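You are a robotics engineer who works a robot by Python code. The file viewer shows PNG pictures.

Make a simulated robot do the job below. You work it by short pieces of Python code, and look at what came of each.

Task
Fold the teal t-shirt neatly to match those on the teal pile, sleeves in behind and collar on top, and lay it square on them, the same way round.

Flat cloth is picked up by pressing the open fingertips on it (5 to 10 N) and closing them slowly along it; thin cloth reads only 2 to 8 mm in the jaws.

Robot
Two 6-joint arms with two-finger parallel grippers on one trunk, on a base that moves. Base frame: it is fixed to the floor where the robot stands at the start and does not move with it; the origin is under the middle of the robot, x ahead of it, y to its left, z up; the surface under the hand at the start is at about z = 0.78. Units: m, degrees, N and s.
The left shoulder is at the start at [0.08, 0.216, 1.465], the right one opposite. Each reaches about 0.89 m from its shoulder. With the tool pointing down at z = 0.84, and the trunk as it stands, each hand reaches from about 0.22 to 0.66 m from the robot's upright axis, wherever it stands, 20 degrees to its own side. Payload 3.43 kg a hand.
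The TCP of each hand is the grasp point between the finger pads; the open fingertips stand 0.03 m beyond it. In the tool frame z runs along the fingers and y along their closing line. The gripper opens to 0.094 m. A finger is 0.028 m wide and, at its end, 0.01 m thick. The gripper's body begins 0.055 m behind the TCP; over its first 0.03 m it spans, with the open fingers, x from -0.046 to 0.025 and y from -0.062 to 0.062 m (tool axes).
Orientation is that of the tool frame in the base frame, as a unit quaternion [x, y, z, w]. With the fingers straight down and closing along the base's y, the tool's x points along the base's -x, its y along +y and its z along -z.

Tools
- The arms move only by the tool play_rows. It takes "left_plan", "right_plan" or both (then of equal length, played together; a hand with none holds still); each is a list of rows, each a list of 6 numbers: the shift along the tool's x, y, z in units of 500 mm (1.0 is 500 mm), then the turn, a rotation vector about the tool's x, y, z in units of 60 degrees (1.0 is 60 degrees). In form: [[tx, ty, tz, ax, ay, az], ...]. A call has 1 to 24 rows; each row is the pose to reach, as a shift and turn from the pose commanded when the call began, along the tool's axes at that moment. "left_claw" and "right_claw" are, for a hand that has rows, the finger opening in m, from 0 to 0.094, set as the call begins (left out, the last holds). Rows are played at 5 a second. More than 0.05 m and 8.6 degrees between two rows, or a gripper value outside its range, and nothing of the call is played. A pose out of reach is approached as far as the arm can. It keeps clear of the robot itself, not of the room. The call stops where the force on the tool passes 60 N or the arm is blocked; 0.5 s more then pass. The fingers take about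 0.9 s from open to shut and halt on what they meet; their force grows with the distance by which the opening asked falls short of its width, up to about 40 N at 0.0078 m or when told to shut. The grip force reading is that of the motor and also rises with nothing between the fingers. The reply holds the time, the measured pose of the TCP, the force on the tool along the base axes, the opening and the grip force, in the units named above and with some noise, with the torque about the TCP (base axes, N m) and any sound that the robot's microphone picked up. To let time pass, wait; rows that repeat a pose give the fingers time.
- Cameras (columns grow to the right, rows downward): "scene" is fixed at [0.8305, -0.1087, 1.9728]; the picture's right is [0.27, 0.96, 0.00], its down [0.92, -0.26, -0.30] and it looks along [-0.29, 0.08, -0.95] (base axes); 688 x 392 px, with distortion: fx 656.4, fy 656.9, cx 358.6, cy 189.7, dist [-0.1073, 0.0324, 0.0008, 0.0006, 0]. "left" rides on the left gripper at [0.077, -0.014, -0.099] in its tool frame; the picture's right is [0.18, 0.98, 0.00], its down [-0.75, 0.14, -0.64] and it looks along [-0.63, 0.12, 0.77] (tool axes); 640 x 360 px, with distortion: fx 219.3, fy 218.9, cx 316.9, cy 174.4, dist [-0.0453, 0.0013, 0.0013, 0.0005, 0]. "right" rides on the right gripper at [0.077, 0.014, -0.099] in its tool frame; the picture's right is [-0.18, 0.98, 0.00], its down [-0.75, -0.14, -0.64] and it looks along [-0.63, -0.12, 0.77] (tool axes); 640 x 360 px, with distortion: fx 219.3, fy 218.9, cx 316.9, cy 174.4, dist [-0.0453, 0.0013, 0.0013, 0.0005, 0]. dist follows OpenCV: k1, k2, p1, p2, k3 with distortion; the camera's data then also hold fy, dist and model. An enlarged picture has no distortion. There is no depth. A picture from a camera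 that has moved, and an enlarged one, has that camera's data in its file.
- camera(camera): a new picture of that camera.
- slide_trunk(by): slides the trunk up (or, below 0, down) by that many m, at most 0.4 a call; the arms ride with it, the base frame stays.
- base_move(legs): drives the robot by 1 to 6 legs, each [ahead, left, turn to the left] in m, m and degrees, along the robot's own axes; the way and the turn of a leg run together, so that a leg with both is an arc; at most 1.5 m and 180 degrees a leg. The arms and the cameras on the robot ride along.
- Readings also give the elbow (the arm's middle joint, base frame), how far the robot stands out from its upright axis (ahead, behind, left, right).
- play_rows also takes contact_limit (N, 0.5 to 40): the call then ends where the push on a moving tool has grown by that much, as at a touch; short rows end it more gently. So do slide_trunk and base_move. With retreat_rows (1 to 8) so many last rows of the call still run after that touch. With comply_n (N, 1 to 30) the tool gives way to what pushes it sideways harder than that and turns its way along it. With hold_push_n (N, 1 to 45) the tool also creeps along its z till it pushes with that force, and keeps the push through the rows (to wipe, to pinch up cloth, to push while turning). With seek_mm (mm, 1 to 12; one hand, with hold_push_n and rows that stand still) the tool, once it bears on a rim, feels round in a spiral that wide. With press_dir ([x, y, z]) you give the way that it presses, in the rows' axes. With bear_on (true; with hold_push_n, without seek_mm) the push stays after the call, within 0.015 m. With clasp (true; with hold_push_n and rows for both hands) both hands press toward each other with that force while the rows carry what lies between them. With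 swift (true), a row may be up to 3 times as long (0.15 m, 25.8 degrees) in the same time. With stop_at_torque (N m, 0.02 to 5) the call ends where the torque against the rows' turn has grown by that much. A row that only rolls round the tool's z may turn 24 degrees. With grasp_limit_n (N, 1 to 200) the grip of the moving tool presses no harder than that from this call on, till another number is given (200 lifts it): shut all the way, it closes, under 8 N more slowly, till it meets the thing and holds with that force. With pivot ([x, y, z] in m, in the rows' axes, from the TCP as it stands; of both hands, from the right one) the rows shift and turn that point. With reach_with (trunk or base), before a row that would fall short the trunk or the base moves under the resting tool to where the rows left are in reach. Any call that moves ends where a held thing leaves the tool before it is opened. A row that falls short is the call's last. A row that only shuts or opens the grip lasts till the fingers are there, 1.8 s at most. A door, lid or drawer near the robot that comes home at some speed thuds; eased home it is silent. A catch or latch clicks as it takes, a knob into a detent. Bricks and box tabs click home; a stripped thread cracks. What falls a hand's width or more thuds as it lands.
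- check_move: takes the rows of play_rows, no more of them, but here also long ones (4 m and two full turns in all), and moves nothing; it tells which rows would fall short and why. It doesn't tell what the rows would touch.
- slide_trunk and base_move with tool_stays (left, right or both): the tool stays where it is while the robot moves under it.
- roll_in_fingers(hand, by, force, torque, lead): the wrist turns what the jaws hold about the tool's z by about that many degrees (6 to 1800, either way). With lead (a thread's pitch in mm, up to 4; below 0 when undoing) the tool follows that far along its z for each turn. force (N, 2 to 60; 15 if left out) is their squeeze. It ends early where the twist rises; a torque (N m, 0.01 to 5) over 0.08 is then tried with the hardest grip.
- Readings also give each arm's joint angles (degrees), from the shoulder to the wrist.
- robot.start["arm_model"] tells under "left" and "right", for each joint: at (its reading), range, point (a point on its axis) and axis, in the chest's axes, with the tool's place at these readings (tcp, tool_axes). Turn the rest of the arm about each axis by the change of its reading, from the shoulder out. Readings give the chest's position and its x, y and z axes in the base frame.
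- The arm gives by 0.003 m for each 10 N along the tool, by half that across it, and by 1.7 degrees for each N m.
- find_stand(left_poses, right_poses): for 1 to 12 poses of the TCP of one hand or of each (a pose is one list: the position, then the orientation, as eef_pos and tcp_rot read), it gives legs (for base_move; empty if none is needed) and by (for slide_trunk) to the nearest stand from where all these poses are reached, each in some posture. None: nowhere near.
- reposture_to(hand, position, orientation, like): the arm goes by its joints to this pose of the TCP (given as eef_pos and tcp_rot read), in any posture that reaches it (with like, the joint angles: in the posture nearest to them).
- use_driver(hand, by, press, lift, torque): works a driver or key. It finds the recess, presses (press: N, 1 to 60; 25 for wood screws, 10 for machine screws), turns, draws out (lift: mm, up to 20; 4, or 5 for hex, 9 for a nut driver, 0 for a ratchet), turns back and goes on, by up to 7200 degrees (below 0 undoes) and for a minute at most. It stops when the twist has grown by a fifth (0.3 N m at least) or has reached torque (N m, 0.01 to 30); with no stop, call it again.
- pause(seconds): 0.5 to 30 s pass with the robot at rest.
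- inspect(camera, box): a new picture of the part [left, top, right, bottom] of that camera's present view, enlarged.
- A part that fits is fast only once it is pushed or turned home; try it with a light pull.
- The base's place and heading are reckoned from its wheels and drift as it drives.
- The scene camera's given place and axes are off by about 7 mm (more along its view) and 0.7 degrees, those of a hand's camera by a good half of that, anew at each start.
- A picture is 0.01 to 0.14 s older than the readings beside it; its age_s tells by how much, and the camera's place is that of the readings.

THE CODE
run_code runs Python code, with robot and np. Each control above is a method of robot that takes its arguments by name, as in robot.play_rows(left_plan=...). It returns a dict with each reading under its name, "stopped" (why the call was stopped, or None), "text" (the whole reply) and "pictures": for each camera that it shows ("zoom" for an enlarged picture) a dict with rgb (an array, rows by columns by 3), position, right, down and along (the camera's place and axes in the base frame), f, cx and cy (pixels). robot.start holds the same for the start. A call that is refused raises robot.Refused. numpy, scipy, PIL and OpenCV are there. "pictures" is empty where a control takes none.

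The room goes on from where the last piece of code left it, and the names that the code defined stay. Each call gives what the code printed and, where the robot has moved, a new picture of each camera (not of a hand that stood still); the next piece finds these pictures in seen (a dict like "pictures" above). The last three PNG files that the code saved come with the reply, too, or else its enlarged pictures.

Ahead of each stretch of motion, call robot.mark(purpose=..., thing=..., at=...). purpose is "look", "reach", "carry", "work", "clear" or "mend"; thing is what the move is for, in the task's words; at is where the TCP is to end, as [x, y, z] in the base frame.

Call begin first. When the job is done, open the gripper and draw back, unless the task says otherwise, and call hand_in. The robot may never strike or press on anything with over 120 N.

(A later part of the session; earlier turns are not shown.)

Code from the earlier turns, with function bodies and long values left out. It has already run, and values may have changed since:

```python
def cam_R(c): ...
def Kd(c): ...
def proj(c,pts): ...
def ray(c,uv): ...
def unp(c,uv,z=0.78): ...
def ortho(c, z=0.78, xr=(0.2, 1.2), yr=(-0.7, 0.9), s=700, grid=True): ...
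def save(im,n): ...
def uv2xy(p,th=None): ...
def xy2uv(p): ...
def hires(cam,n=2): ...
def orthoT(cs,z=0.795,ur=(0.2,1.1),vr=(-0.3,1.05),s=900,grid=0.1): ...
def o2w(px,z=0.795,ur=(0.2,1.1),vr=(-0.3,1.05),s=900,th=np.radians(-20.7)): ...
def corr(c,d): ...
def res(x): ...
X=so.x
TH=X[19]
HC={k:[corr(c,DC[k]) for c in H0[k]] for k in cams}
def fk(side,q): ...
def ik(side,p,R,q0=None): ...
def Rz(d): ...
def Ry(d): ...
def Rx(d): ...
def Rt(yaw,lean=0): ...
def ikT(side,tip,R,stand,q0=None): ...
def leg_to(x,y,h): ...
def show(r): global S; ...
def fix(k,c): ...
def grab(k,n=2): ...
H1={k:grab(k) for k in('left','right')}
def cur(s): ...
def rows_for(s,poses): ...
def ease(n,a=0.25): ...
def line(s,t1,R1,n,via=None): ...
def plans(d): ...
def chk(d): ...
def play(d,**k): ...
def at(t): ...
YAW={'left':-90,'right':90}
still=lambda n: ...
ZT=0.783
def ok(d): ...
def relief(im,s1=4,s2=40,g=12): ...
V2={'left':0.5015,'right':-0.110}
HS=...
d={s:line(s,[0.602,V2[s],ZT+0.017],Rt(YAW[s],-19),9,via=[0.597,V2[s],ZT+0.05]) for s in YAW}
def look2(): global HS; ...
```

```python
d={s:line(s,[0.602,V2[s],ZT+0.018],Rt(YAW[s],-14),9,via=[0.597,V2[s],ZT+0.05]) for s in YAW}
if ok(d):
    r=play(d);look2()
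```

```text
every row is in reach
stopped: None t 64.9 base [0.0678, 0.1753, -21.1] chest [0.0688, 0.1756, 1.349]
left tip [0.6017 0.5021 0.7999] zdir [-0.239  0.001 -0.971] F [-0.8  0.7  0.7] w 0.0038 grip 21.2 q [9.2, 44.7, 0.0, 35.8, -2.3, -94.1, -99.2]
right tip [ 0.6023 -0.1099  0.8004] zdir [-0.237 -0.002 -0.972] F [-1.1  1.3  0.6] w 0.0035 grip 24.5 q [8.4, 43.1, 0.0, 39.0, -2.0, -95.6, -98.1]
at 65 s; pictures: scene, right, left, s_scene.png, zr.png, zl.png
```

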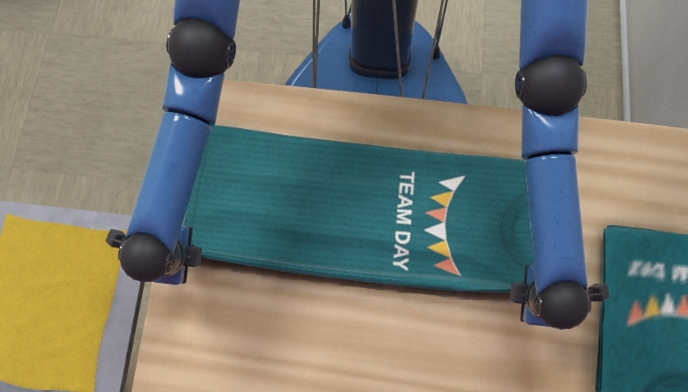

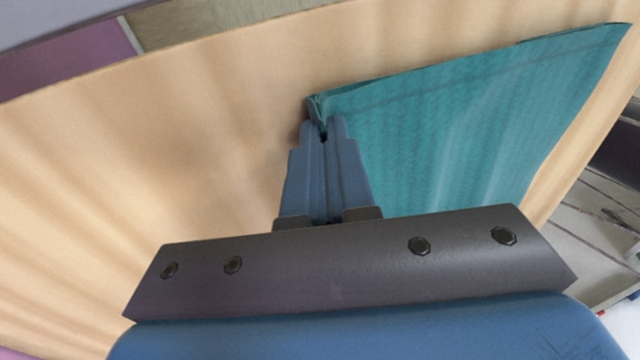

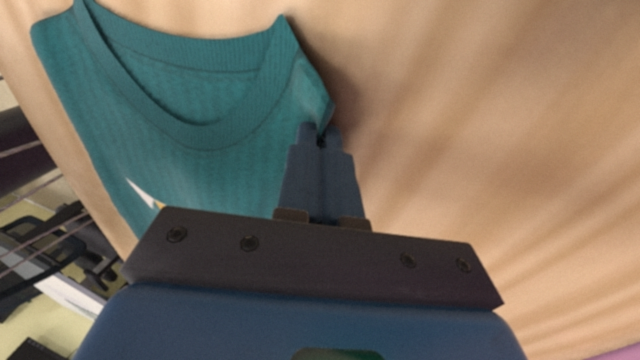

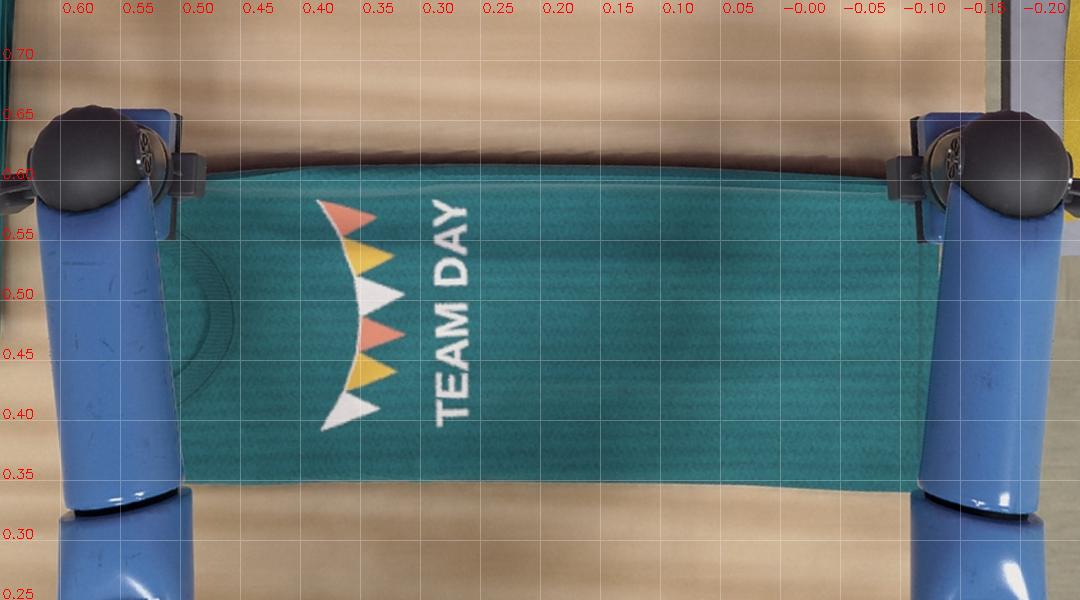

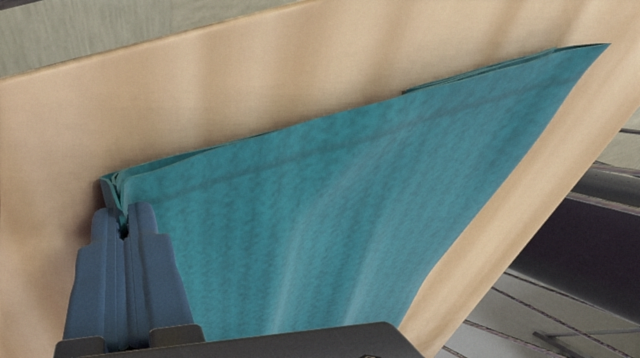

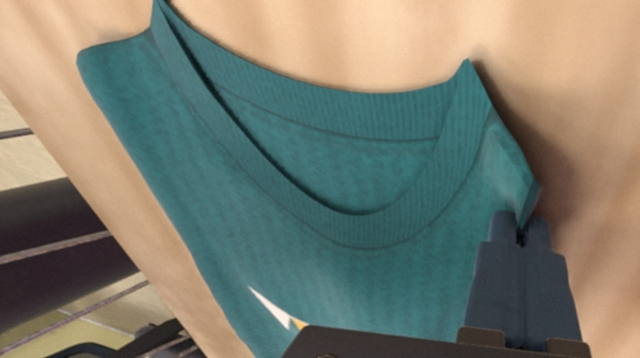

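```python
robot.mark(purpose='clear',thing='teal t-shirt, far fold',at=at([0.62,0.5,ZT+0.15]))
d={s:[(cur(s)[0]+[0.0005*i,0,0.001*i],cur(s)[1]) for i in range(4)]+line(s,[0.618,V2[s],ZT+0.06],Rt(YAW[s],-10),5,via=[0.616,V2[s],ZT+0.035]) for s in YAW}
if ok(d):
    r=play(d,left_claw=0.05,right_claw=0.05)
    r=show(robot.slide_trunk(by=0.115));look2()
```

```text
every row is in reach
stopped: None t 67.9 base [0.0678, 0.1753, -21.1] chest [0.0684, 0.1757, 1.3491]
left tip [0.6175 0.5023 0.8425] zdir [-0.181 -0.    -0.984] F [-1.9  0.2  0.4] w 0.0497 grip 0.0 q [9.3, 42.6, 0.0, 48.1, -1.7, -100.9, -99.5]
right tip [ 0.6175 -0.1101  0.843 ] zdir [-0.183  0.004 -0.983] F [-0.8  1.4  0.2] w 0.0497 grip 0.1 q [8.6, 41.5, 0.0, 50.0, -1.3, -102.0, -98.4]
stopped: None t 70.0 base [0.0678, 0.1753, -21.1] chest [0.0688, 0.1755, 1.4634]
left tip [0.6181 0.5016 0.9567] zdir [-0.18  -0.003 -0.984] F [ 0.  -1.4  1.2] w 0.0497 grip 0.0 q [9.2, 42.6, 0.0, 47.9, -1.6, -100.9, -99.5]
right tip [ 0.6176 -0.1107  0.9566] zdir [-0.183  0.004 -0.983] F [-0.9  1.4 -0.6] w 0.0497 grip 0.0 q [8.6, 41.5, 0.0, 50.0, -1.3, -101.9, -98.4]
at 70 s; pictures: scene, right, left, s_scene.png, zr.png, zl.png
```

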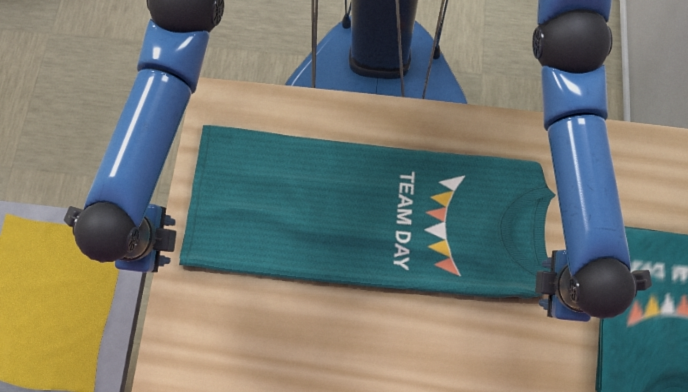

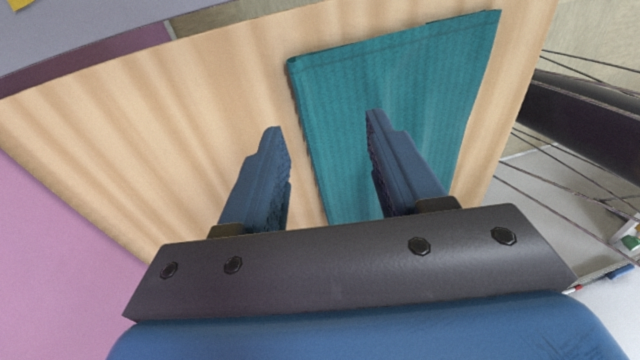

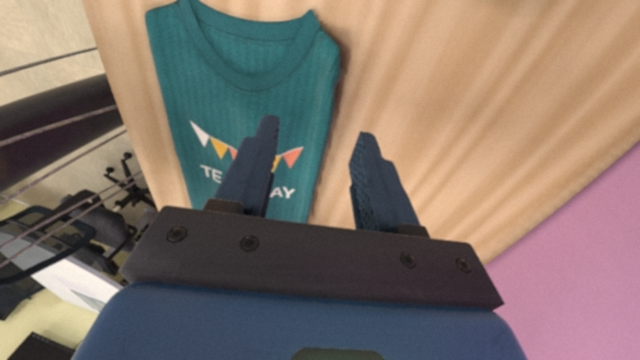

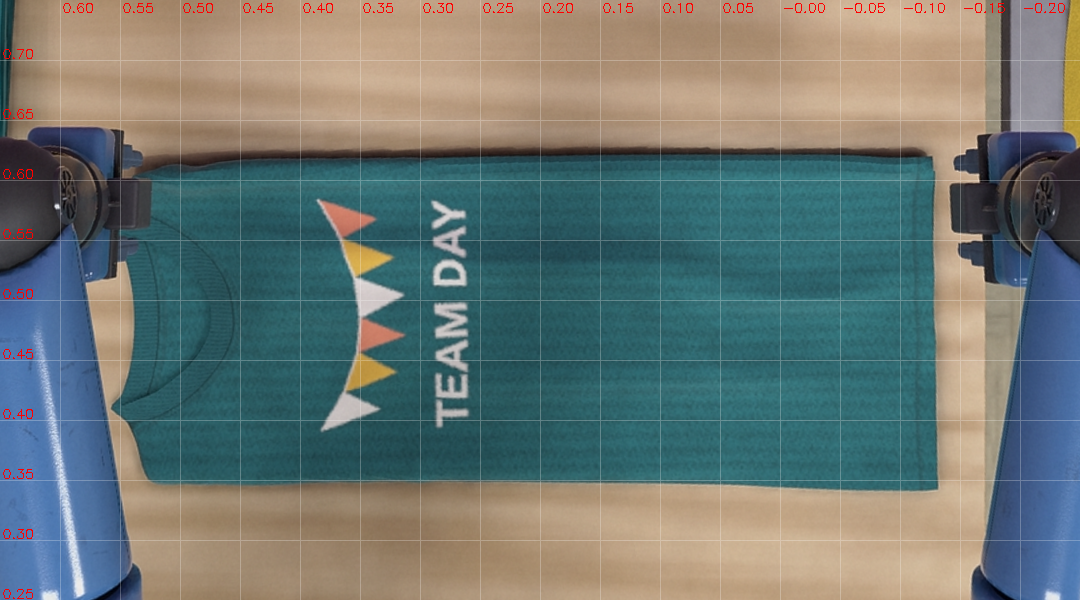

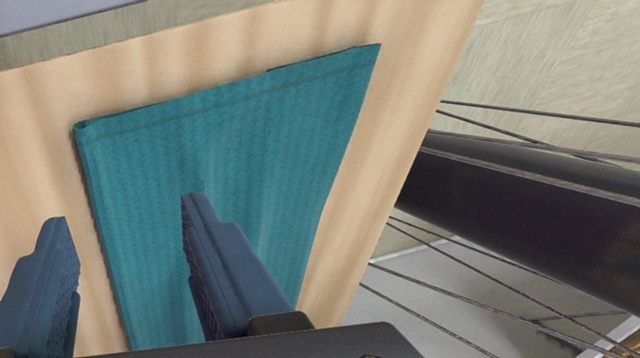

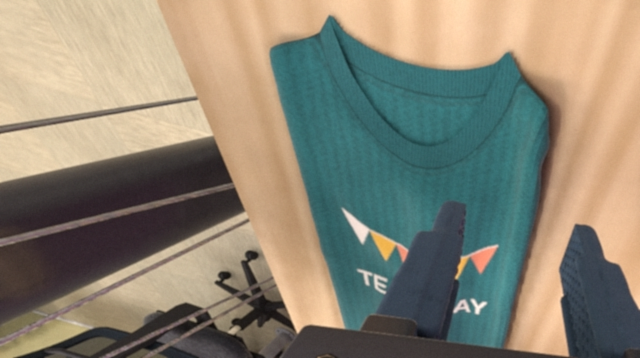

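```python
def segd(a,b,c,d_):
    t=np.linspace(0,1,25)[:,None];p=a+(b-a)*t;q=c+(d_-c)*t
    return np.linalg.norm(p[:,None]-q[None],axis=2).min()
HW=0.096
def pair(c,phi,lean,hw=HW):
    # phi=90: fold line along u (left hand near); phi=0: along v. lean tips the fingers toward the collar half
    ax=Rz(phi)@np.array([0,1.,0]);c=np.array(c,float)
    return {'left':(c+hw*ax,Rz(phi)@Rt(-90,lean)),'right':(c-hw*ax,Rz(phi)@Rt(90,lean))}
def test(st,wps):
    q0={'left':[0,20,0,80,0,-90,-90],'right':[0,20,0,80,0,-90,-120]}
    for w in wps:
        p=pair(*w);o=[];pt={}
        for s in p:
            q,e,pts=ikT(s,*p[s],st,q0[s]);q0[s]=q;pt[s]=pts;o+=[q.round(0).astype(int),round(e)]
        L,R_=pt['left'],pt['right']
        m=min(segd(L[3],L[5],R_[3],R_[5]),segd(L[5],p['left'][0],R_[3],R_[5]),segd(L[3],L[5],R_[5],p['right'][0]))
        print(w,*o,'gap %.3f'%m,'Lelb',L[3].round(2))
for st in[(0,0.02,38,1.49),(0,0.04,45,1.49)]:
    print(st)
    test(st,[((.484,.203,ZT+.1),90,0),((.484,.203,ZT),90,0),((.484,.30,ZT+.1),90,8),((.484,.40,ZT+.2),90,16),((.484,.45,ZT+.27),88,24),((.484,.47,ZT+.32),80,32),((.484,.48,ZT+.36),68,38),((.5,.48,ZT+.40),52,45),((.55,.47,ZT+.40),45,45)])
for st in[(0,0.60,8,1.49),(0,0.56,15,1.49),(0,0.62,0,1.49)]:
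    print(st)
    test(st,[((.80,.772,1.18),0,45),((.80,.772,1.13),0,45),((.65,.772,.98),0,40),((.493,.772,.838),0,35)])
```

```text
(0, 0.02, 38, 1.49)
((0.484, 0.203, 0.883), 90, 0) [-42  17   0  73   0 -90   4] 0 [   0   23    0   64    0  -87 -142] 0 gap 0.122 Lelb [0.07 0.23 1.15]
((0.484, 0.203, 0.783), 90, 0) [-42  24   0  44   0 -68   4] 0 [   0   35    0   24    0  -59 -142] 0 gap 0.151 Lelb [0.11 0.22 1.17]
((0.484, 0.3, 0.883), 90, 8) [-34  17   0  73  -8 -89  -3] 0 [  -6   32    0   48    6  -75 -137] 0 gap 0.138 Lelb [0.07 0.25 1.15]
((0.484, 0.4, 0.9830000000000001), 90, 16) [ -26   19    0   87  -16 -102  -16] 0 [ -11   40    0   51   11  -79 -132] 0 gap 0.145 Lelb [0.08 0.27 1.16]
((0.484, 0.45, 1.053), 88, 24) [ -23   21    0   94  -24 -106  -25] 0 [ -12   42    0   58   15  -81 -128] 0 gap 0.151 Lelb [0.09 0.28 1.17]
((0.484, 0.47, 1.103), 80, 32) [ -22   21    0  101  -29 -105  -38] 0 [ -12   38    0   72   15  -82 -118] 0 gap 0.168 Lelb [0.09 0.28 1.17]
((0.484, 0.48, 1.143), 68, 38) [-19  20   0 107 -28 -99 -53] 0 [ -14   33    0   86   10  -82 -104] 0 gap 0.186 Lelb [0.08 0.29 1.16]
((0.5, 0.48, 1.183), 52, 45) [-15  21   0 111 -20 -90 -69] 0 [-17  28   0  99  -2 -82 -88] 0 gap 0.192 Lelb [0.08 0.3  1.17]
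((0.55, 0.47, 1.183), 45, 45) [-15  27   0 101 -16 -85 -72] 0 [-14  30   0  96  -5 -81 -85] 0 gap 0.192 Lelb [0.11 0.31 1.18]
(0, 0.04, 45, 1.49)
((0.484, 0.203, 0.883), 90, 0) [-50  22   0  66   0 -88   5] 0 [  10   16    0   75    0  -91 -145] 0 gap 0.111 Lelb [0.07 0.23 1.17]
((0.484, 0.203, 0.783), 90, 0) [-50  33   0  28   0 -61   5] 0 [  10   22    0   47    0  -69 -145] 0 gap 0.133 Lelb [0.13 0.23 1.21]
((0.484, 0.3, 0.883), 90, 8) [-43  22   0  66  -8 -87  -2] 0 [   4   23    0   63    6  -81 -140] 0 gap 0.129 Lelb [0.07 0.26 1.17]
((0.484, 0.4, 0.9830000000000001), 90, 16) [ -35   23    0   81  -16 -100  -13] 0 [  -2   31    0   67   11  -87 -133] 0 gap 0.139 Lelb [0.08 0.28 1.17]
((0.484, 0.45, 1.053), 88, 24) [ -32   25    0   88  -24 -105  -23] 0 [  -3   34    0   73   15  -88 -128] 0 gap 0.149 Lelb [0.09 0.29 1.18]
((0.484, 0.47, 1.103), 80, 32) [ -31   25    0   95  -30 -104  -35] 0 [  -3   31    0   85   16  -88 -119] 0 gap 0.166 Lelb [0.08 0.29 1.18]
((0.484, 0.48, 1.143), 68, 38) [-28  23   0 103 -29 -99 -50] 0 [  -5   27    0   97   11  -87 -105] 0 gap 0.184 Lelb [0.07 0.3  1.17]
((0.5, 0.48, 1.183), 52, 45) [-24  24   0 106 -21 -89 -67] 0 [ -8  22   0 109   0 -86 -90] 0 gap 0.192 Lelb [0.07 0.31 1.17]
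((0.55, 0.47, 1.183), 45, 45) [-25  30   0  96 -17 -84 -70] 0 [ -4  24   0 106  -3 -85 -87] 0 gap 0.192 Lelb [0.1  0.32 1.19]
(0, 0.6, 8, 1.49)
((0.8, 0.772, 1.18), 0, 45) [ -4  44   0  69   3 -68 -94] 0 [-20  46   0  66 -20 -71 -63] 0 gap 0.192 Lelb [0.33 0.85 1.26]
((0.8, 0.772, 1.13), 0, 45) [ -4  42   0  63   3 -61 -95] 0 [-20  44   0  60 -22 -64 -60] 0 gap 0.192 Lelb [0.32 0.84 1.25]
((0.65, 0.772, 0.98), 0, 40) [ -2  15   0  83   4 -58 -96] 0 [-28  20   0  76 -25 -64 -50] 0 gap 0.191 Lelb [0.18 0.84 1.15]
((0.493, 0.772, 0.838), 0, 35) [   0   -5    0   84    6  -45 -101] 0 [-40   5   0  73 -31 -57 -30] 0 gap 0.190 Lelb [0.06 0.83 1.13]
(0, 0.56, 15, 1.49)
((0.8, 0.772, 1.18), 0, 45) [ -8  51   0  57   6 -62 -98] 0 [-16  44   0  69 -22 -74 -60] 0 gap 0.191 Lelb [0.32 0.83 1.29]
((0.8, 0.772, 1.13), 0, 45) [ -8  49   0  50   6 -55 -99] 0 [-16  42   0  64 -23 -67 -57] 0 gap 0.190 Lelb [0.32 0.83 1.28]
((0.65, 0.772, 0.98), 0, 40) [  -6   21    0   75    7  -56 -101] 0 [-25  20   0  77 -27 -66 -46] 0 gap 0.189 Lelb [0.18 0.82 1.17]
((0.493, 0.772, 0.838), 0, 35) [  -2    1    0   78   11  -45 -108] 0 [-38   6   0  72 -32 -60 -24] 0 gap 0.187 Lelb [0.06 0.8  1.13]
(0, 0.62, 0, 1.49)
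((0.8, 0.772, 1.18), 0, 45) [  3  39   0  79   2 -73 -93] 0 [-26  50   0  57 -20 -67 -63] 0 gap 0.192 Lelb [0.34 0.85 1.23]
((0.8, 0.772, 1.13), 0, 45) [  3  36   0  74   3 -65 -93] 0 [-26  49   0  50 -21 -59 -60] 0 gap 0.192 Lelb [0.32 0.85 1.22]
((0.65, 0.772, 0.98), 0, 40) [  4  10   0  90   3 -60 -95] 0 [-33  24   0  70 -24 -61 -52] 0 gap 0.191 Lelb [0.18 0.84 1.14]
((0.493, 0.772, 0.838), 0, 35) [  7 -10   0  89   5 -44 -99] 0 [-44   8   0  69 -29 -54 -33] 0 gap 0.191 Lelb [0.06 0.83 1.13]
at 70 s; pictures: none, as the robot has not moved
```

```python
z=robot.inspect(camera='scene',box=[260,0,500,135])['pictures']['zoom'];save(z['rgb'],'a.png')
z=robot.inspect(camera='right',box=[255,30,375,100])['pictures']['zoom'];save(z['rgb'],'b.png')
im=orthoT(HS,z=ZT+0.008,ur=(0.3,0.7),vr=(-0.2,0.6),s=1200,grid=0);save(relief(im,g=7),'rel.png')
```

```text
at 70 s; pictures: a.png, b.png, rel.png
```

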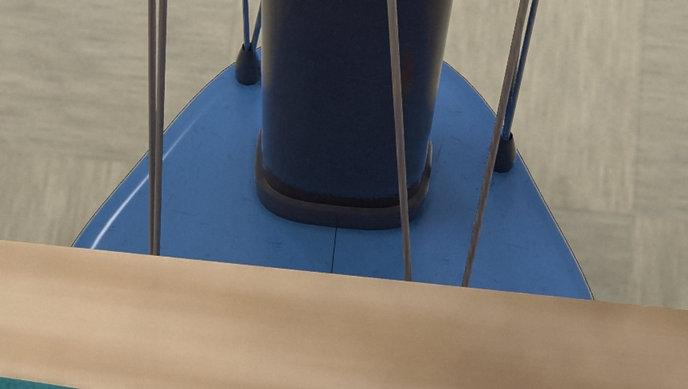

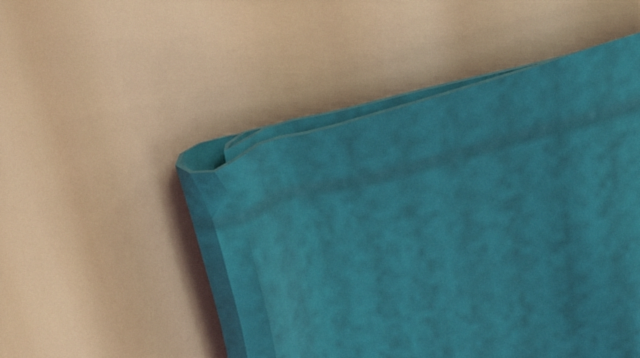

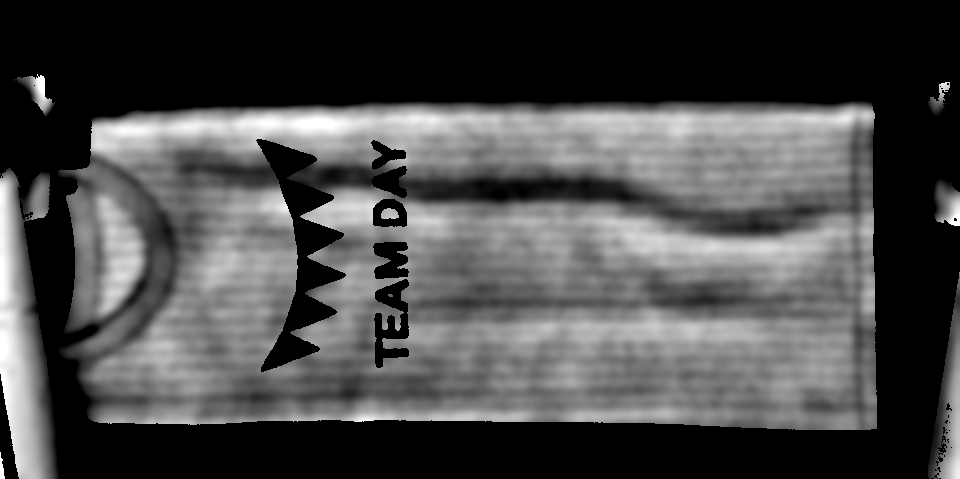

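```python
tg=uv2xy([0,0.02,0]);leg=leg_to(tg[0],tg[1],np.degrees(TH)+38);print(leg)
robot.mark(purpose='reach',thing='teal t-shirt, middle fold line',at=at([0.388,0.203,ZT+0.01]))
r=show(robot.base_move(legs=[leg]))
def seq(wps):
    return {s:[pair(*w)[s] for w in wps] for s in YAW}
W=[((.484,.203,ZT+.06),90,0),((.484,.203,ZT),90,0),((.484,.30,ZT+.1),90,8),((.484,.40,ZT+.2),90,16),((.484,.45,ZT+.27),88,26),((.484,.47,ZT+.32),80,34),((.484,.48,ZT+.36),68,40),((.5,.48,ZT+.40),52,45)]
chk(seq(W))
H3={k:grab(k) for k in('left','right')}
for k in H3: save(orthoT(H3[k],z=ZT+0.004,ur=(0.2,1.05),vr=(-0.2,1.05),s=900,grid=0.05),'s_%s.png'%k)
save(orthoT(grab('scene'),z=ZT+0.004,ur=(0.2,1.05),vr=(-0.2,1.05),s=900,grid=0.05),'s_scene.png')
```

```text
[-0.05485744401808647, -0.16194493077043123, 37.456099746031875]
stopped: None t 72.4 base [0.0073, 0.0251, 16.8] chest [0.009, 0.0247, 1.4633]
left tip [0.2933 0.6542 0.9569] zdir [-0.14  -0.113 -0.984] F [-0.5  0.5  0.4] w 0.0497 grip 0.1 q [9.2, 42.7, 0.0, 48.1, -1.6, -101.0, -99.5]
right tip [0.6705 0.1717 0.9568] zdir [-0.148 -0.111 -0.983] F [-1.2  0.6  0. ] w 0.0497 grip 0.0 q [8.6, 41.6, 0.0, 49.9, -1.3, -102.0, -98.4]
every row is in reach
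at 72 s; pictures: scene, right, left, s_left.png, s_right.png, s_scene.png
```

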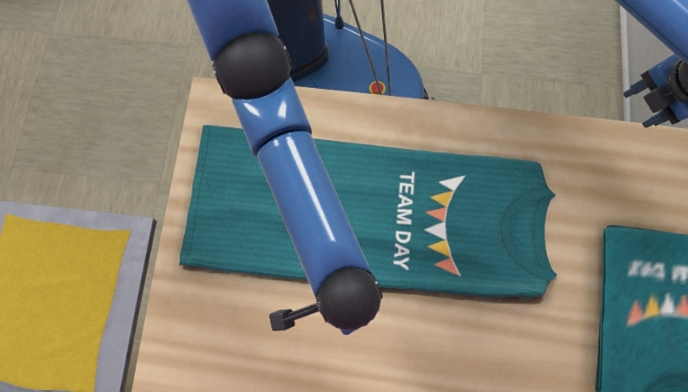

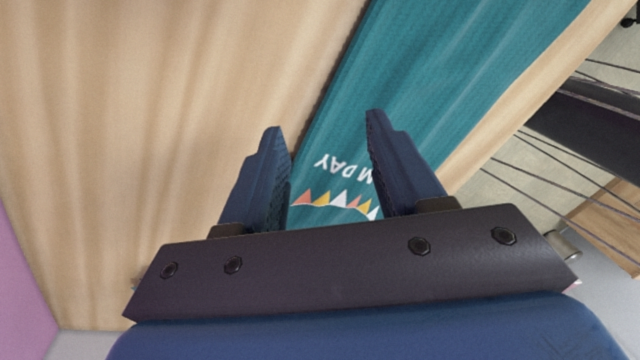

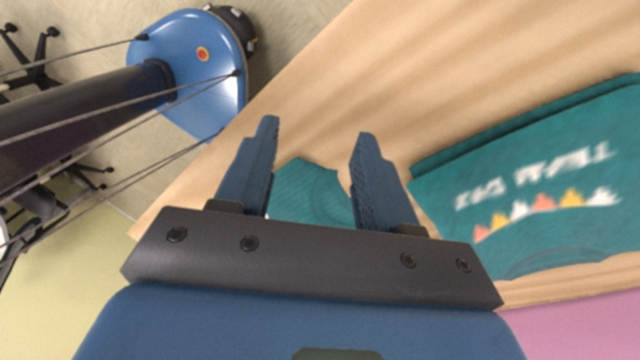

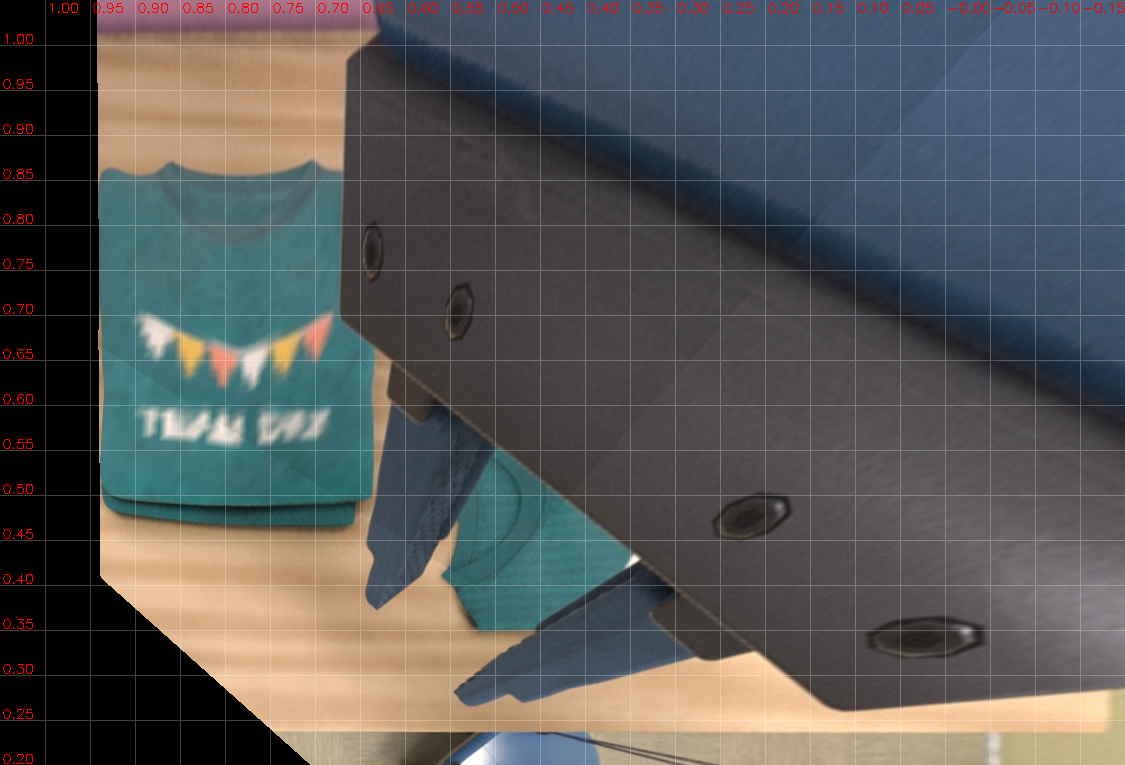

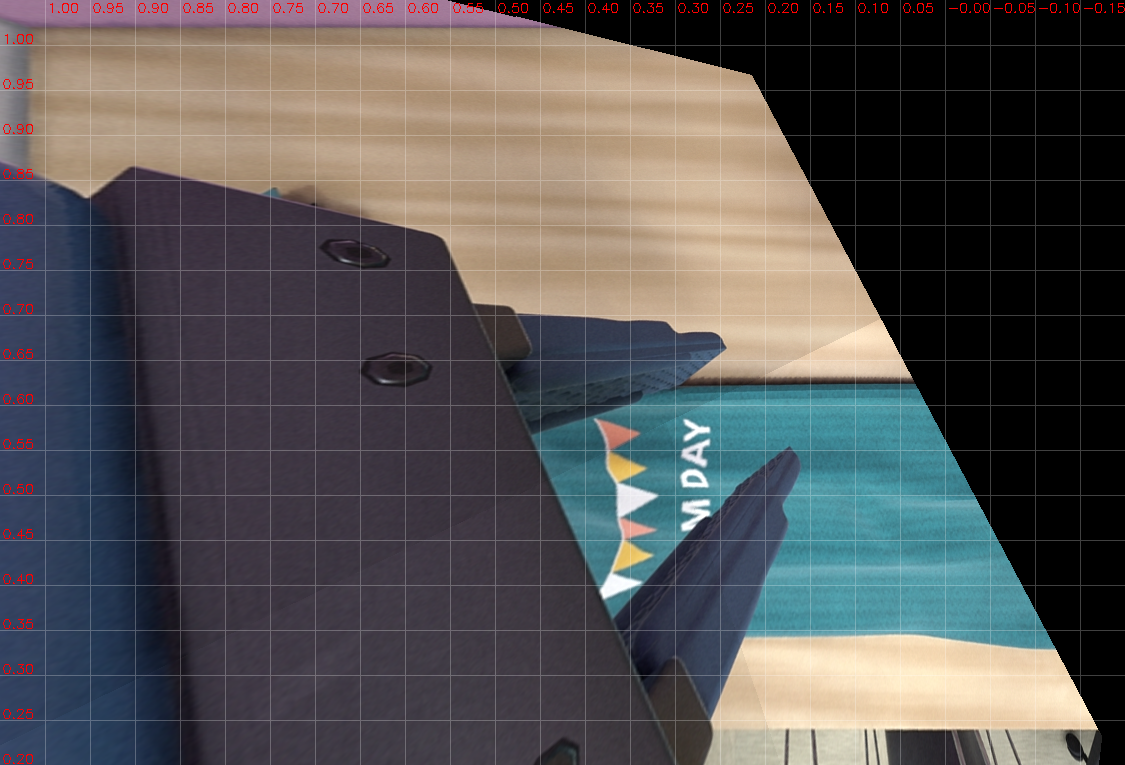

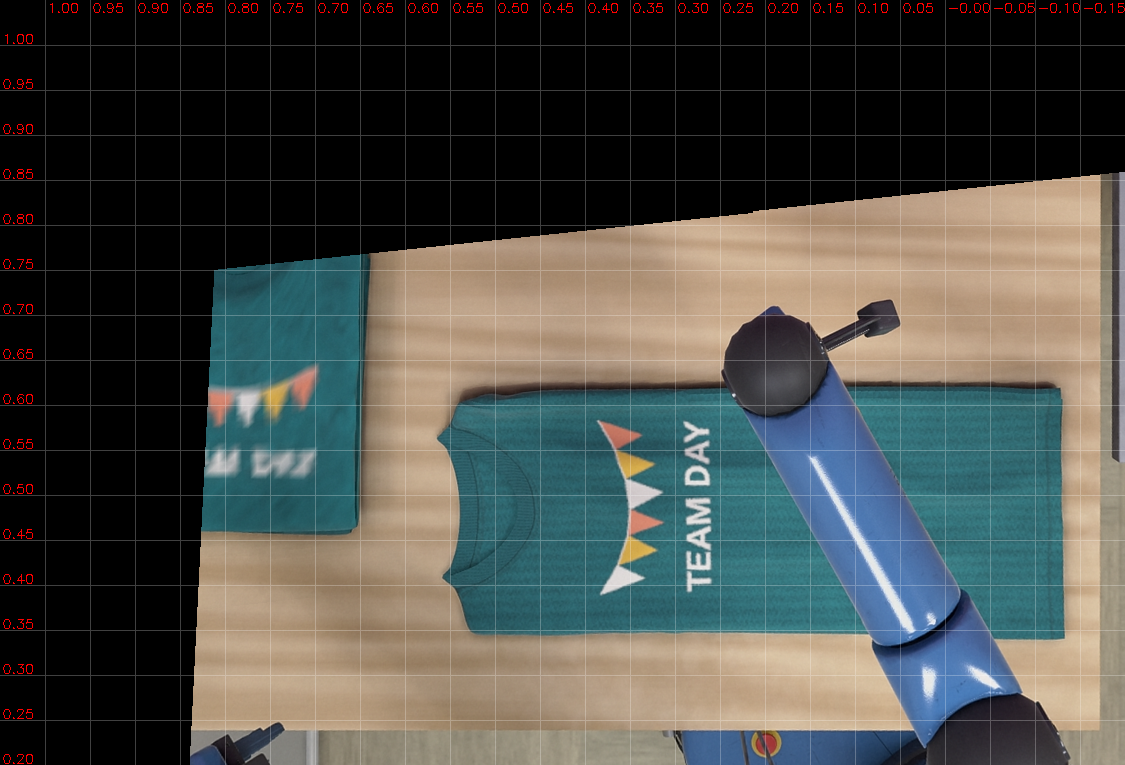

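```python
def o2wT(px,z,ur,vr,s): return uv2xy([ur[1]-px[1]/s,vr[1]-px[0]/s,z])
def tri(items):
    A=np.zeros((3,3));b=np.zeros(3)
    for c,w in items:
        p=np.array(c['position']);dd=w-p;dd/=np.linalg.norm(dd);M=np.eye(3)-np.outer(dd,dd);A+=M;b+=M@p
    return xy2uv(np.linalg.solve(A,b))
a3=lambda px:(H3['left'][0],o2wT(px,0.787,(0.2,1.05),(-0.2,1.05),900))
a1=lambda px:(H1['left'][0],o2wT(px,0.826,(0.4,0.9),(0.5,1.0),1600))
asn=lambda px:(HC['scene'][0],o2wT(px,X[20],(0.4,0.9),(0.5,1.0),1600))
ar=lambda px:(HC['right'][0],o2wT(px,X[20],(0.4,0.9),(0.5,1.0),1600))
print('red tip',tri([a3((332,312)),a1((511,404)),asn((511,399)),ar((511,403))]))
print('white tip',tri([a3((137,314)),a1((208,406))]))
print('red point',tri([a3((223,386)),a1((347,511)),asn((340,506))]))
print('white point',tri([a3((251,390)),a1((396,513)),asn((388,507))]))
print('near right',tri([a3((371,495)),a1((578,683)),asn((576,680))]))
print('collar r',tri([a3((312,160)),ar((527,139))]),'collar l',tri([a3((171,162)),ar((304,140))]))
print('far left',tri([a3((104,171)),a1((157,178))]))
save(orthoT(H3['left'],z=0.819,ur=(0.4,0.9),vr=(0.5,1.0),s=1600,grid=0.05),'p_left.png')
```

```text
red tip [0.6496 0.6841 0.8225]
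white tip [0.6492 0.8773 0.8213]
red point [0.5828 0.7926 0.8177]
white point [0.5821 0.7645 0.8146]
near right [0.4733 0.6446 0.8174]
collar r [0.8268 0.7049 0.8096] collar l [0.8257 0.8502 0.8095]
far left [0.7955 0.9119 0.819 ]
at 72 s; pictures: p_left.png
```

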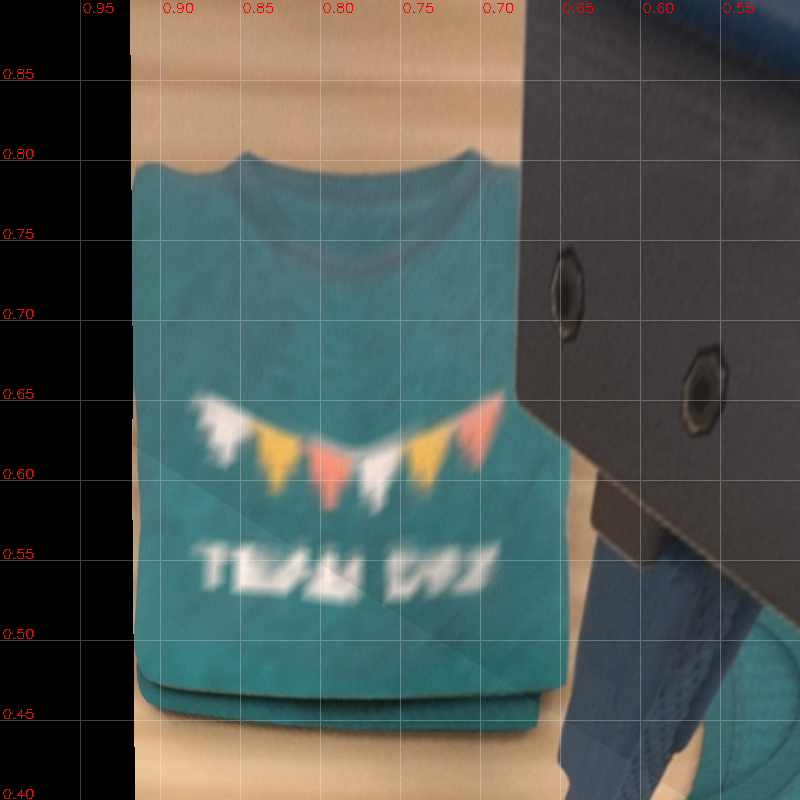

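```python
tp=pair((.484,.200,ZT+.013),90,0)
d={'left':line('left',*tp['left'],18,via=[0.375,0.22,ZT+0.17]),'right':line('right',*tp['right'],18,via=[0.59,0.2,ZT+0.11])}
if ok(d):
    r=play(d,left_claw=0.06,right_claw=0.06)
    H2={k:grab(k,1) for k in('left','right')}
    a=orthoT(H2['left'],z=0.791,ur=(0.3,0.7),vr=(0.0,0.4),s=1500,grid=0.05);b=orthoT(H2['right'],z=0.791,ur=(0.3,0.7),vr=(0,0.4),s=1500,grid=0.05)
    save(np.hstack([a,b]),'h.png')
```

```text
every row is in reach
stopped: None t 76.4 base [0.0073, 0.0247, 16.8] chest [0.0081, 0.023, 1.4633]
left tip [0.3882 0.199  0.7963] zdir [ 0.001  0.004 -1.   ] F [ 0.1 -0.2  1. ] w 0.0597 grip 0.1 q [-44.0, 20.2, 0.0, 57.3, -0.3, -77.4, 5.7]
right tip [0.5799 0.1988 0.7962] zdir [-0.002 -0.002 -1.   ] F [0.4 0.3 1.3] w 0.0597 grip 0.0 q [1.0, 25.2, 0.0, 49.4, 0.0, -74.7, -142.3]
at 76 s; pictures: scene, right, left, h.png
```

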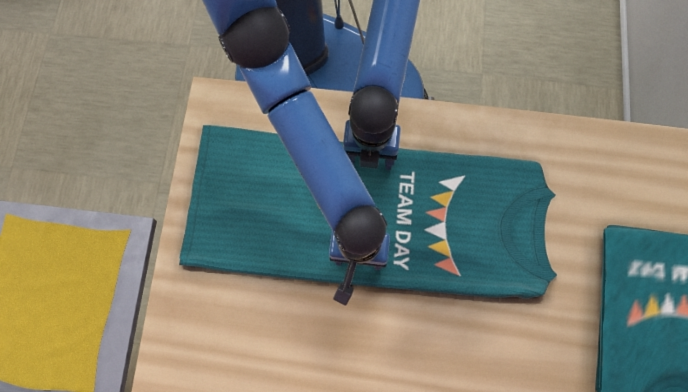

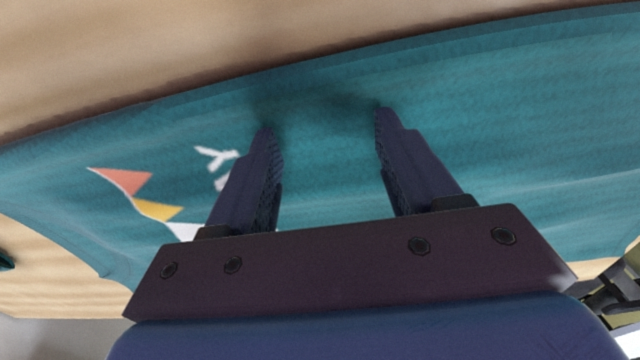

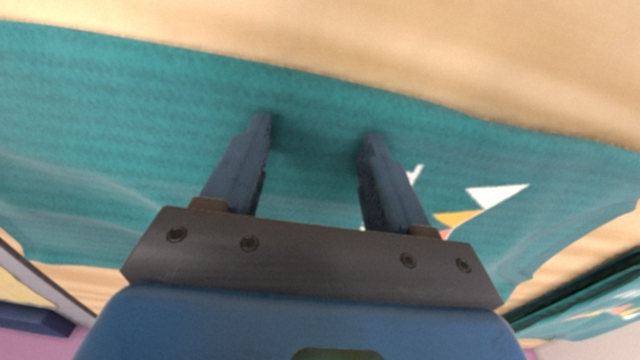

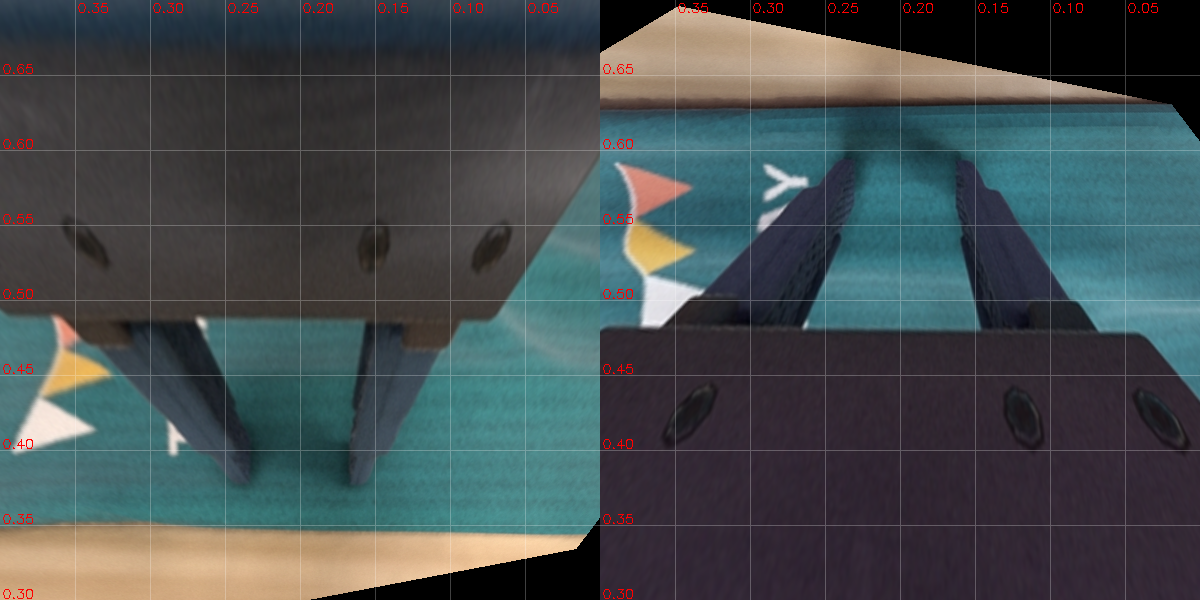

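```python
r=show(robot.play_rows(left_plan=still(14),right_plan=still(14),hold_push_n=8))
def zooms(bl=[255,55,395,155],br=[255,55,395,155]):
    save(robot.inspect(camera='right',box=br)['pictures']['zoom']['rgb'],'zr.png')
    save(robot.inspect(camera='left',box=bl)['pictures']['zoom']['rgb'],'zl.png')
if min(r['left_ft_force'][2],r['right_ft_force'][2])>5.5:
    robot.mark(purpose='work',thing='teal t-shirt, pinch the middle fold line',at=at([0.388,0.2,0.785]))
    r=show(robot.play_rows(left_plan=still(4),right_plan=still(4),hold_push_n=8,left_claw=0,right_claw=0,grasp_limit_n=7.5))
    HS=grab('scene',2)
    save(orthoT(HS,z=ZT+0.008,ur=(0.25,0.75),vr=(-0.25,0.65),s=1200,grid=0.05),'s_scene.png');zooms()
```

```text
stopped: None t 79.5 base [0.0072, 0.0247, 16.8] chest [0.0063, 0.0231, 1.4634]
left tip [0.3884 0.1989 0.7846] zdir [ 0.003  0.005 -1.   ] F [-2.  -0.1  7.9] w 0.0597 grip 0.0 q [-43.9, 21.4, 0.0, 53.1, -0.2, -74.4, 5.6]
right tip [0.5802 0.1992 0.7847] zdir [ 0.004  0.001 -1.   ] F [-0.7 -0.8  8.3] w 0.0597 grip 0.0 q [0.9, 26.8, 0.0, 44.4, -0.2, -71.1, -142.6]
stopped: None t 84.7 base [0.0073, 0.0247, 16.8] chest [0.0062, 0.0232, 1.4633]
left tip [0.3893 0.1984 0.785 ] zdir [ 0.004  0.001 -1.   ] F [-1.3  0.5  6.6] w 0.01 grip 4.2 q [-43.8, 21.6, 0.0, 52.9, 0.0, -74.3, 5.5]
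right tip [0.5806 0.2002 0.785 ] zdir [ 0.003  0.007 -1.   ] F [-1.4  0.9  8.5] w 0.0097 grip 5.8 q [1.1, 26.9, 0.0, 44.3, 0.3, -71.0, -142.7]
at 85 s; pictures: scene, right, left, s_scene.png, zr.png, zl.png
```

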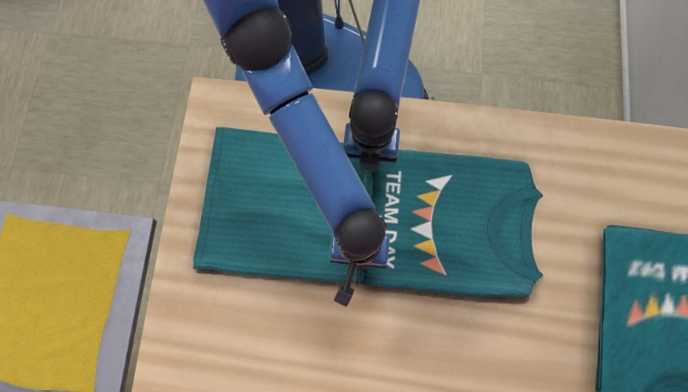

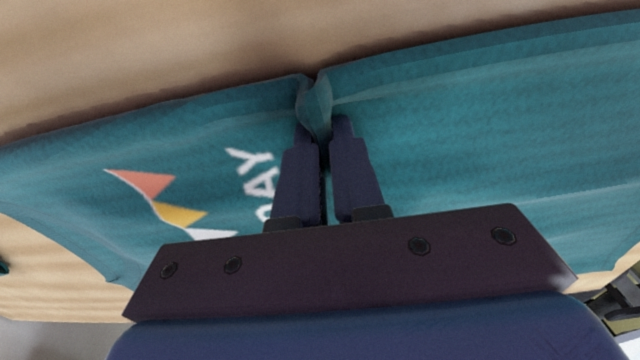

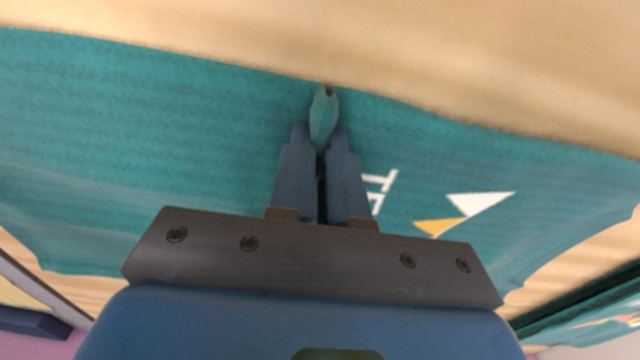

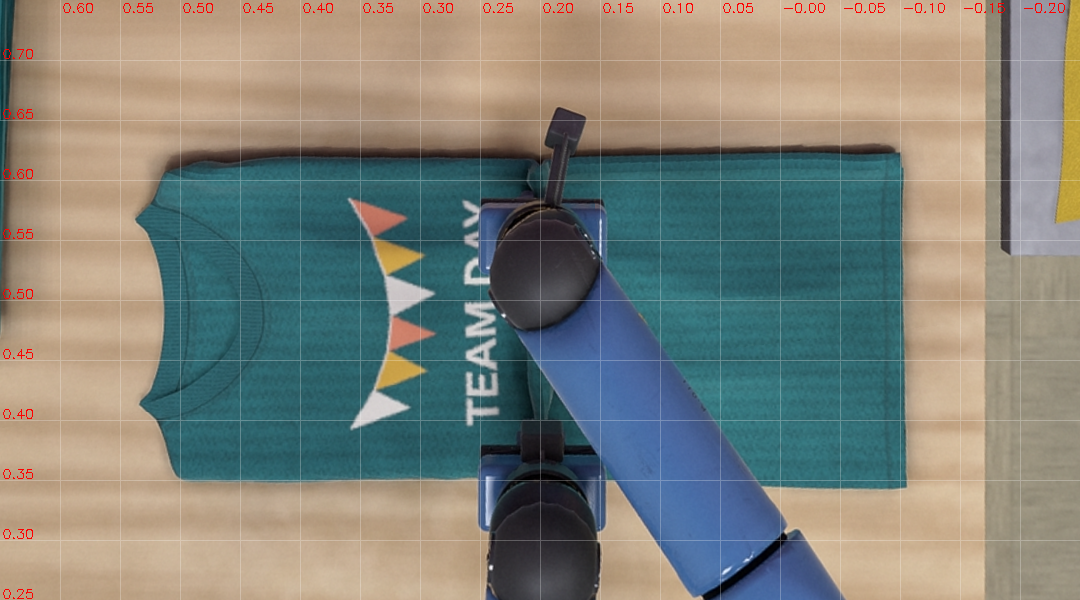

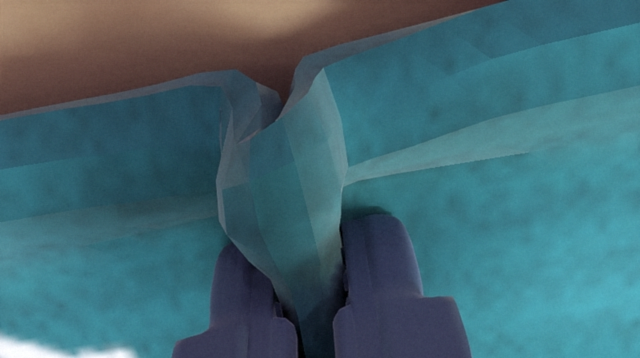

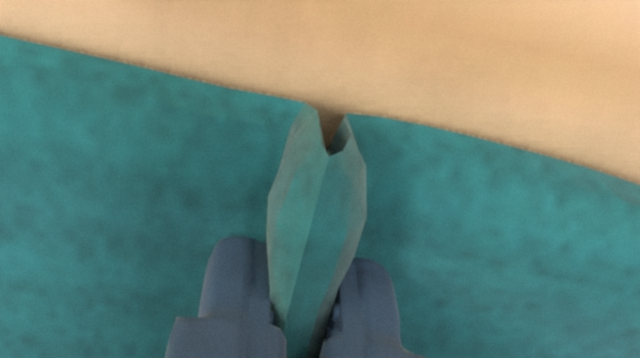

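```python
from scipy.interpolate import PchipInterpolator
def path(wps,n,a=0.2):
    A=np.array([list(w[0])+list(w[1:]) for w in wps],float)
    D=np.diff(A,axis=0);L=np.r_[0,np.cumsum(np.linalg.norm(np.c_[D[:,:3],D[:,3]*0.003,D[:,4]*0.002],axis=1))]
    f=PchipInterpolator(L/L[-1],A);out={'left':[],'right':[]}
    for e in np.clip(ease(n,a),0,1):
        w=f(e);p=pair(w[:3],*w[3:])
        for s in p: out[s].append(p[s])
    return out
W=[((.485,.1995,ZT+.003),90,0,.0957),((.485,.285,ZT+.1),90,4,.097),((.485,.375,ZT+.2),90,15,.0975),((.485,.43,ZT+.27),88,26,.0975),((.485,.455,ZT+.32),82,34,.0975),((.487,.47,ZT+.365),70,39,.0975),((.505,.47,ZT+.40),52,42,.0975)]
d=path(W,22)
d={s:[(cur(s)[0]+[0,0,0.0005],cur(s)[1])]*2+d[s] for s in d}
if ok(d):
    robot.mark(purpose='work',thing='teal t-shirt, fold in half',at=at(d['left'][-1][0]))
    r=play(d,left_claw=0,right_claw=0,grasp_limit_n=30)
    save(robot.inspect(camera='scene',box=[400,60,688,330])['pictures']['zoom']['rgb'],'zs.png')
    zooms([150,0,490,190],[150,0,490,190])
```

```text
every row is in reach
stopped: None t 90.0 base [0.0073, 0.0247, 16.8] chest [0.0083, 0.0234, 1.4633]
left tip [0.4294 0.5312 1.1788] zdir [ 0.409  0.53  -0.743] F [ 1.4 -3.3 -1.1] w 0.007 grip 27.8 q [-16.4, 25.4, 0.0, 110.4, -19.9, -97.4, -69.6]
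right tip [0.5824 0.4116 1.178 ] zdir [ 0.411  0.525 -0.745] F [-1.   1.7 -1.7] w 0.0073 grip 28.9 q [-14.4, 30.9, 0.0, 100.5, -0.5, -89.6, -89.5]
at 91 s; pictures: scene, right, left, zs.png, zr.png, zl.png
```

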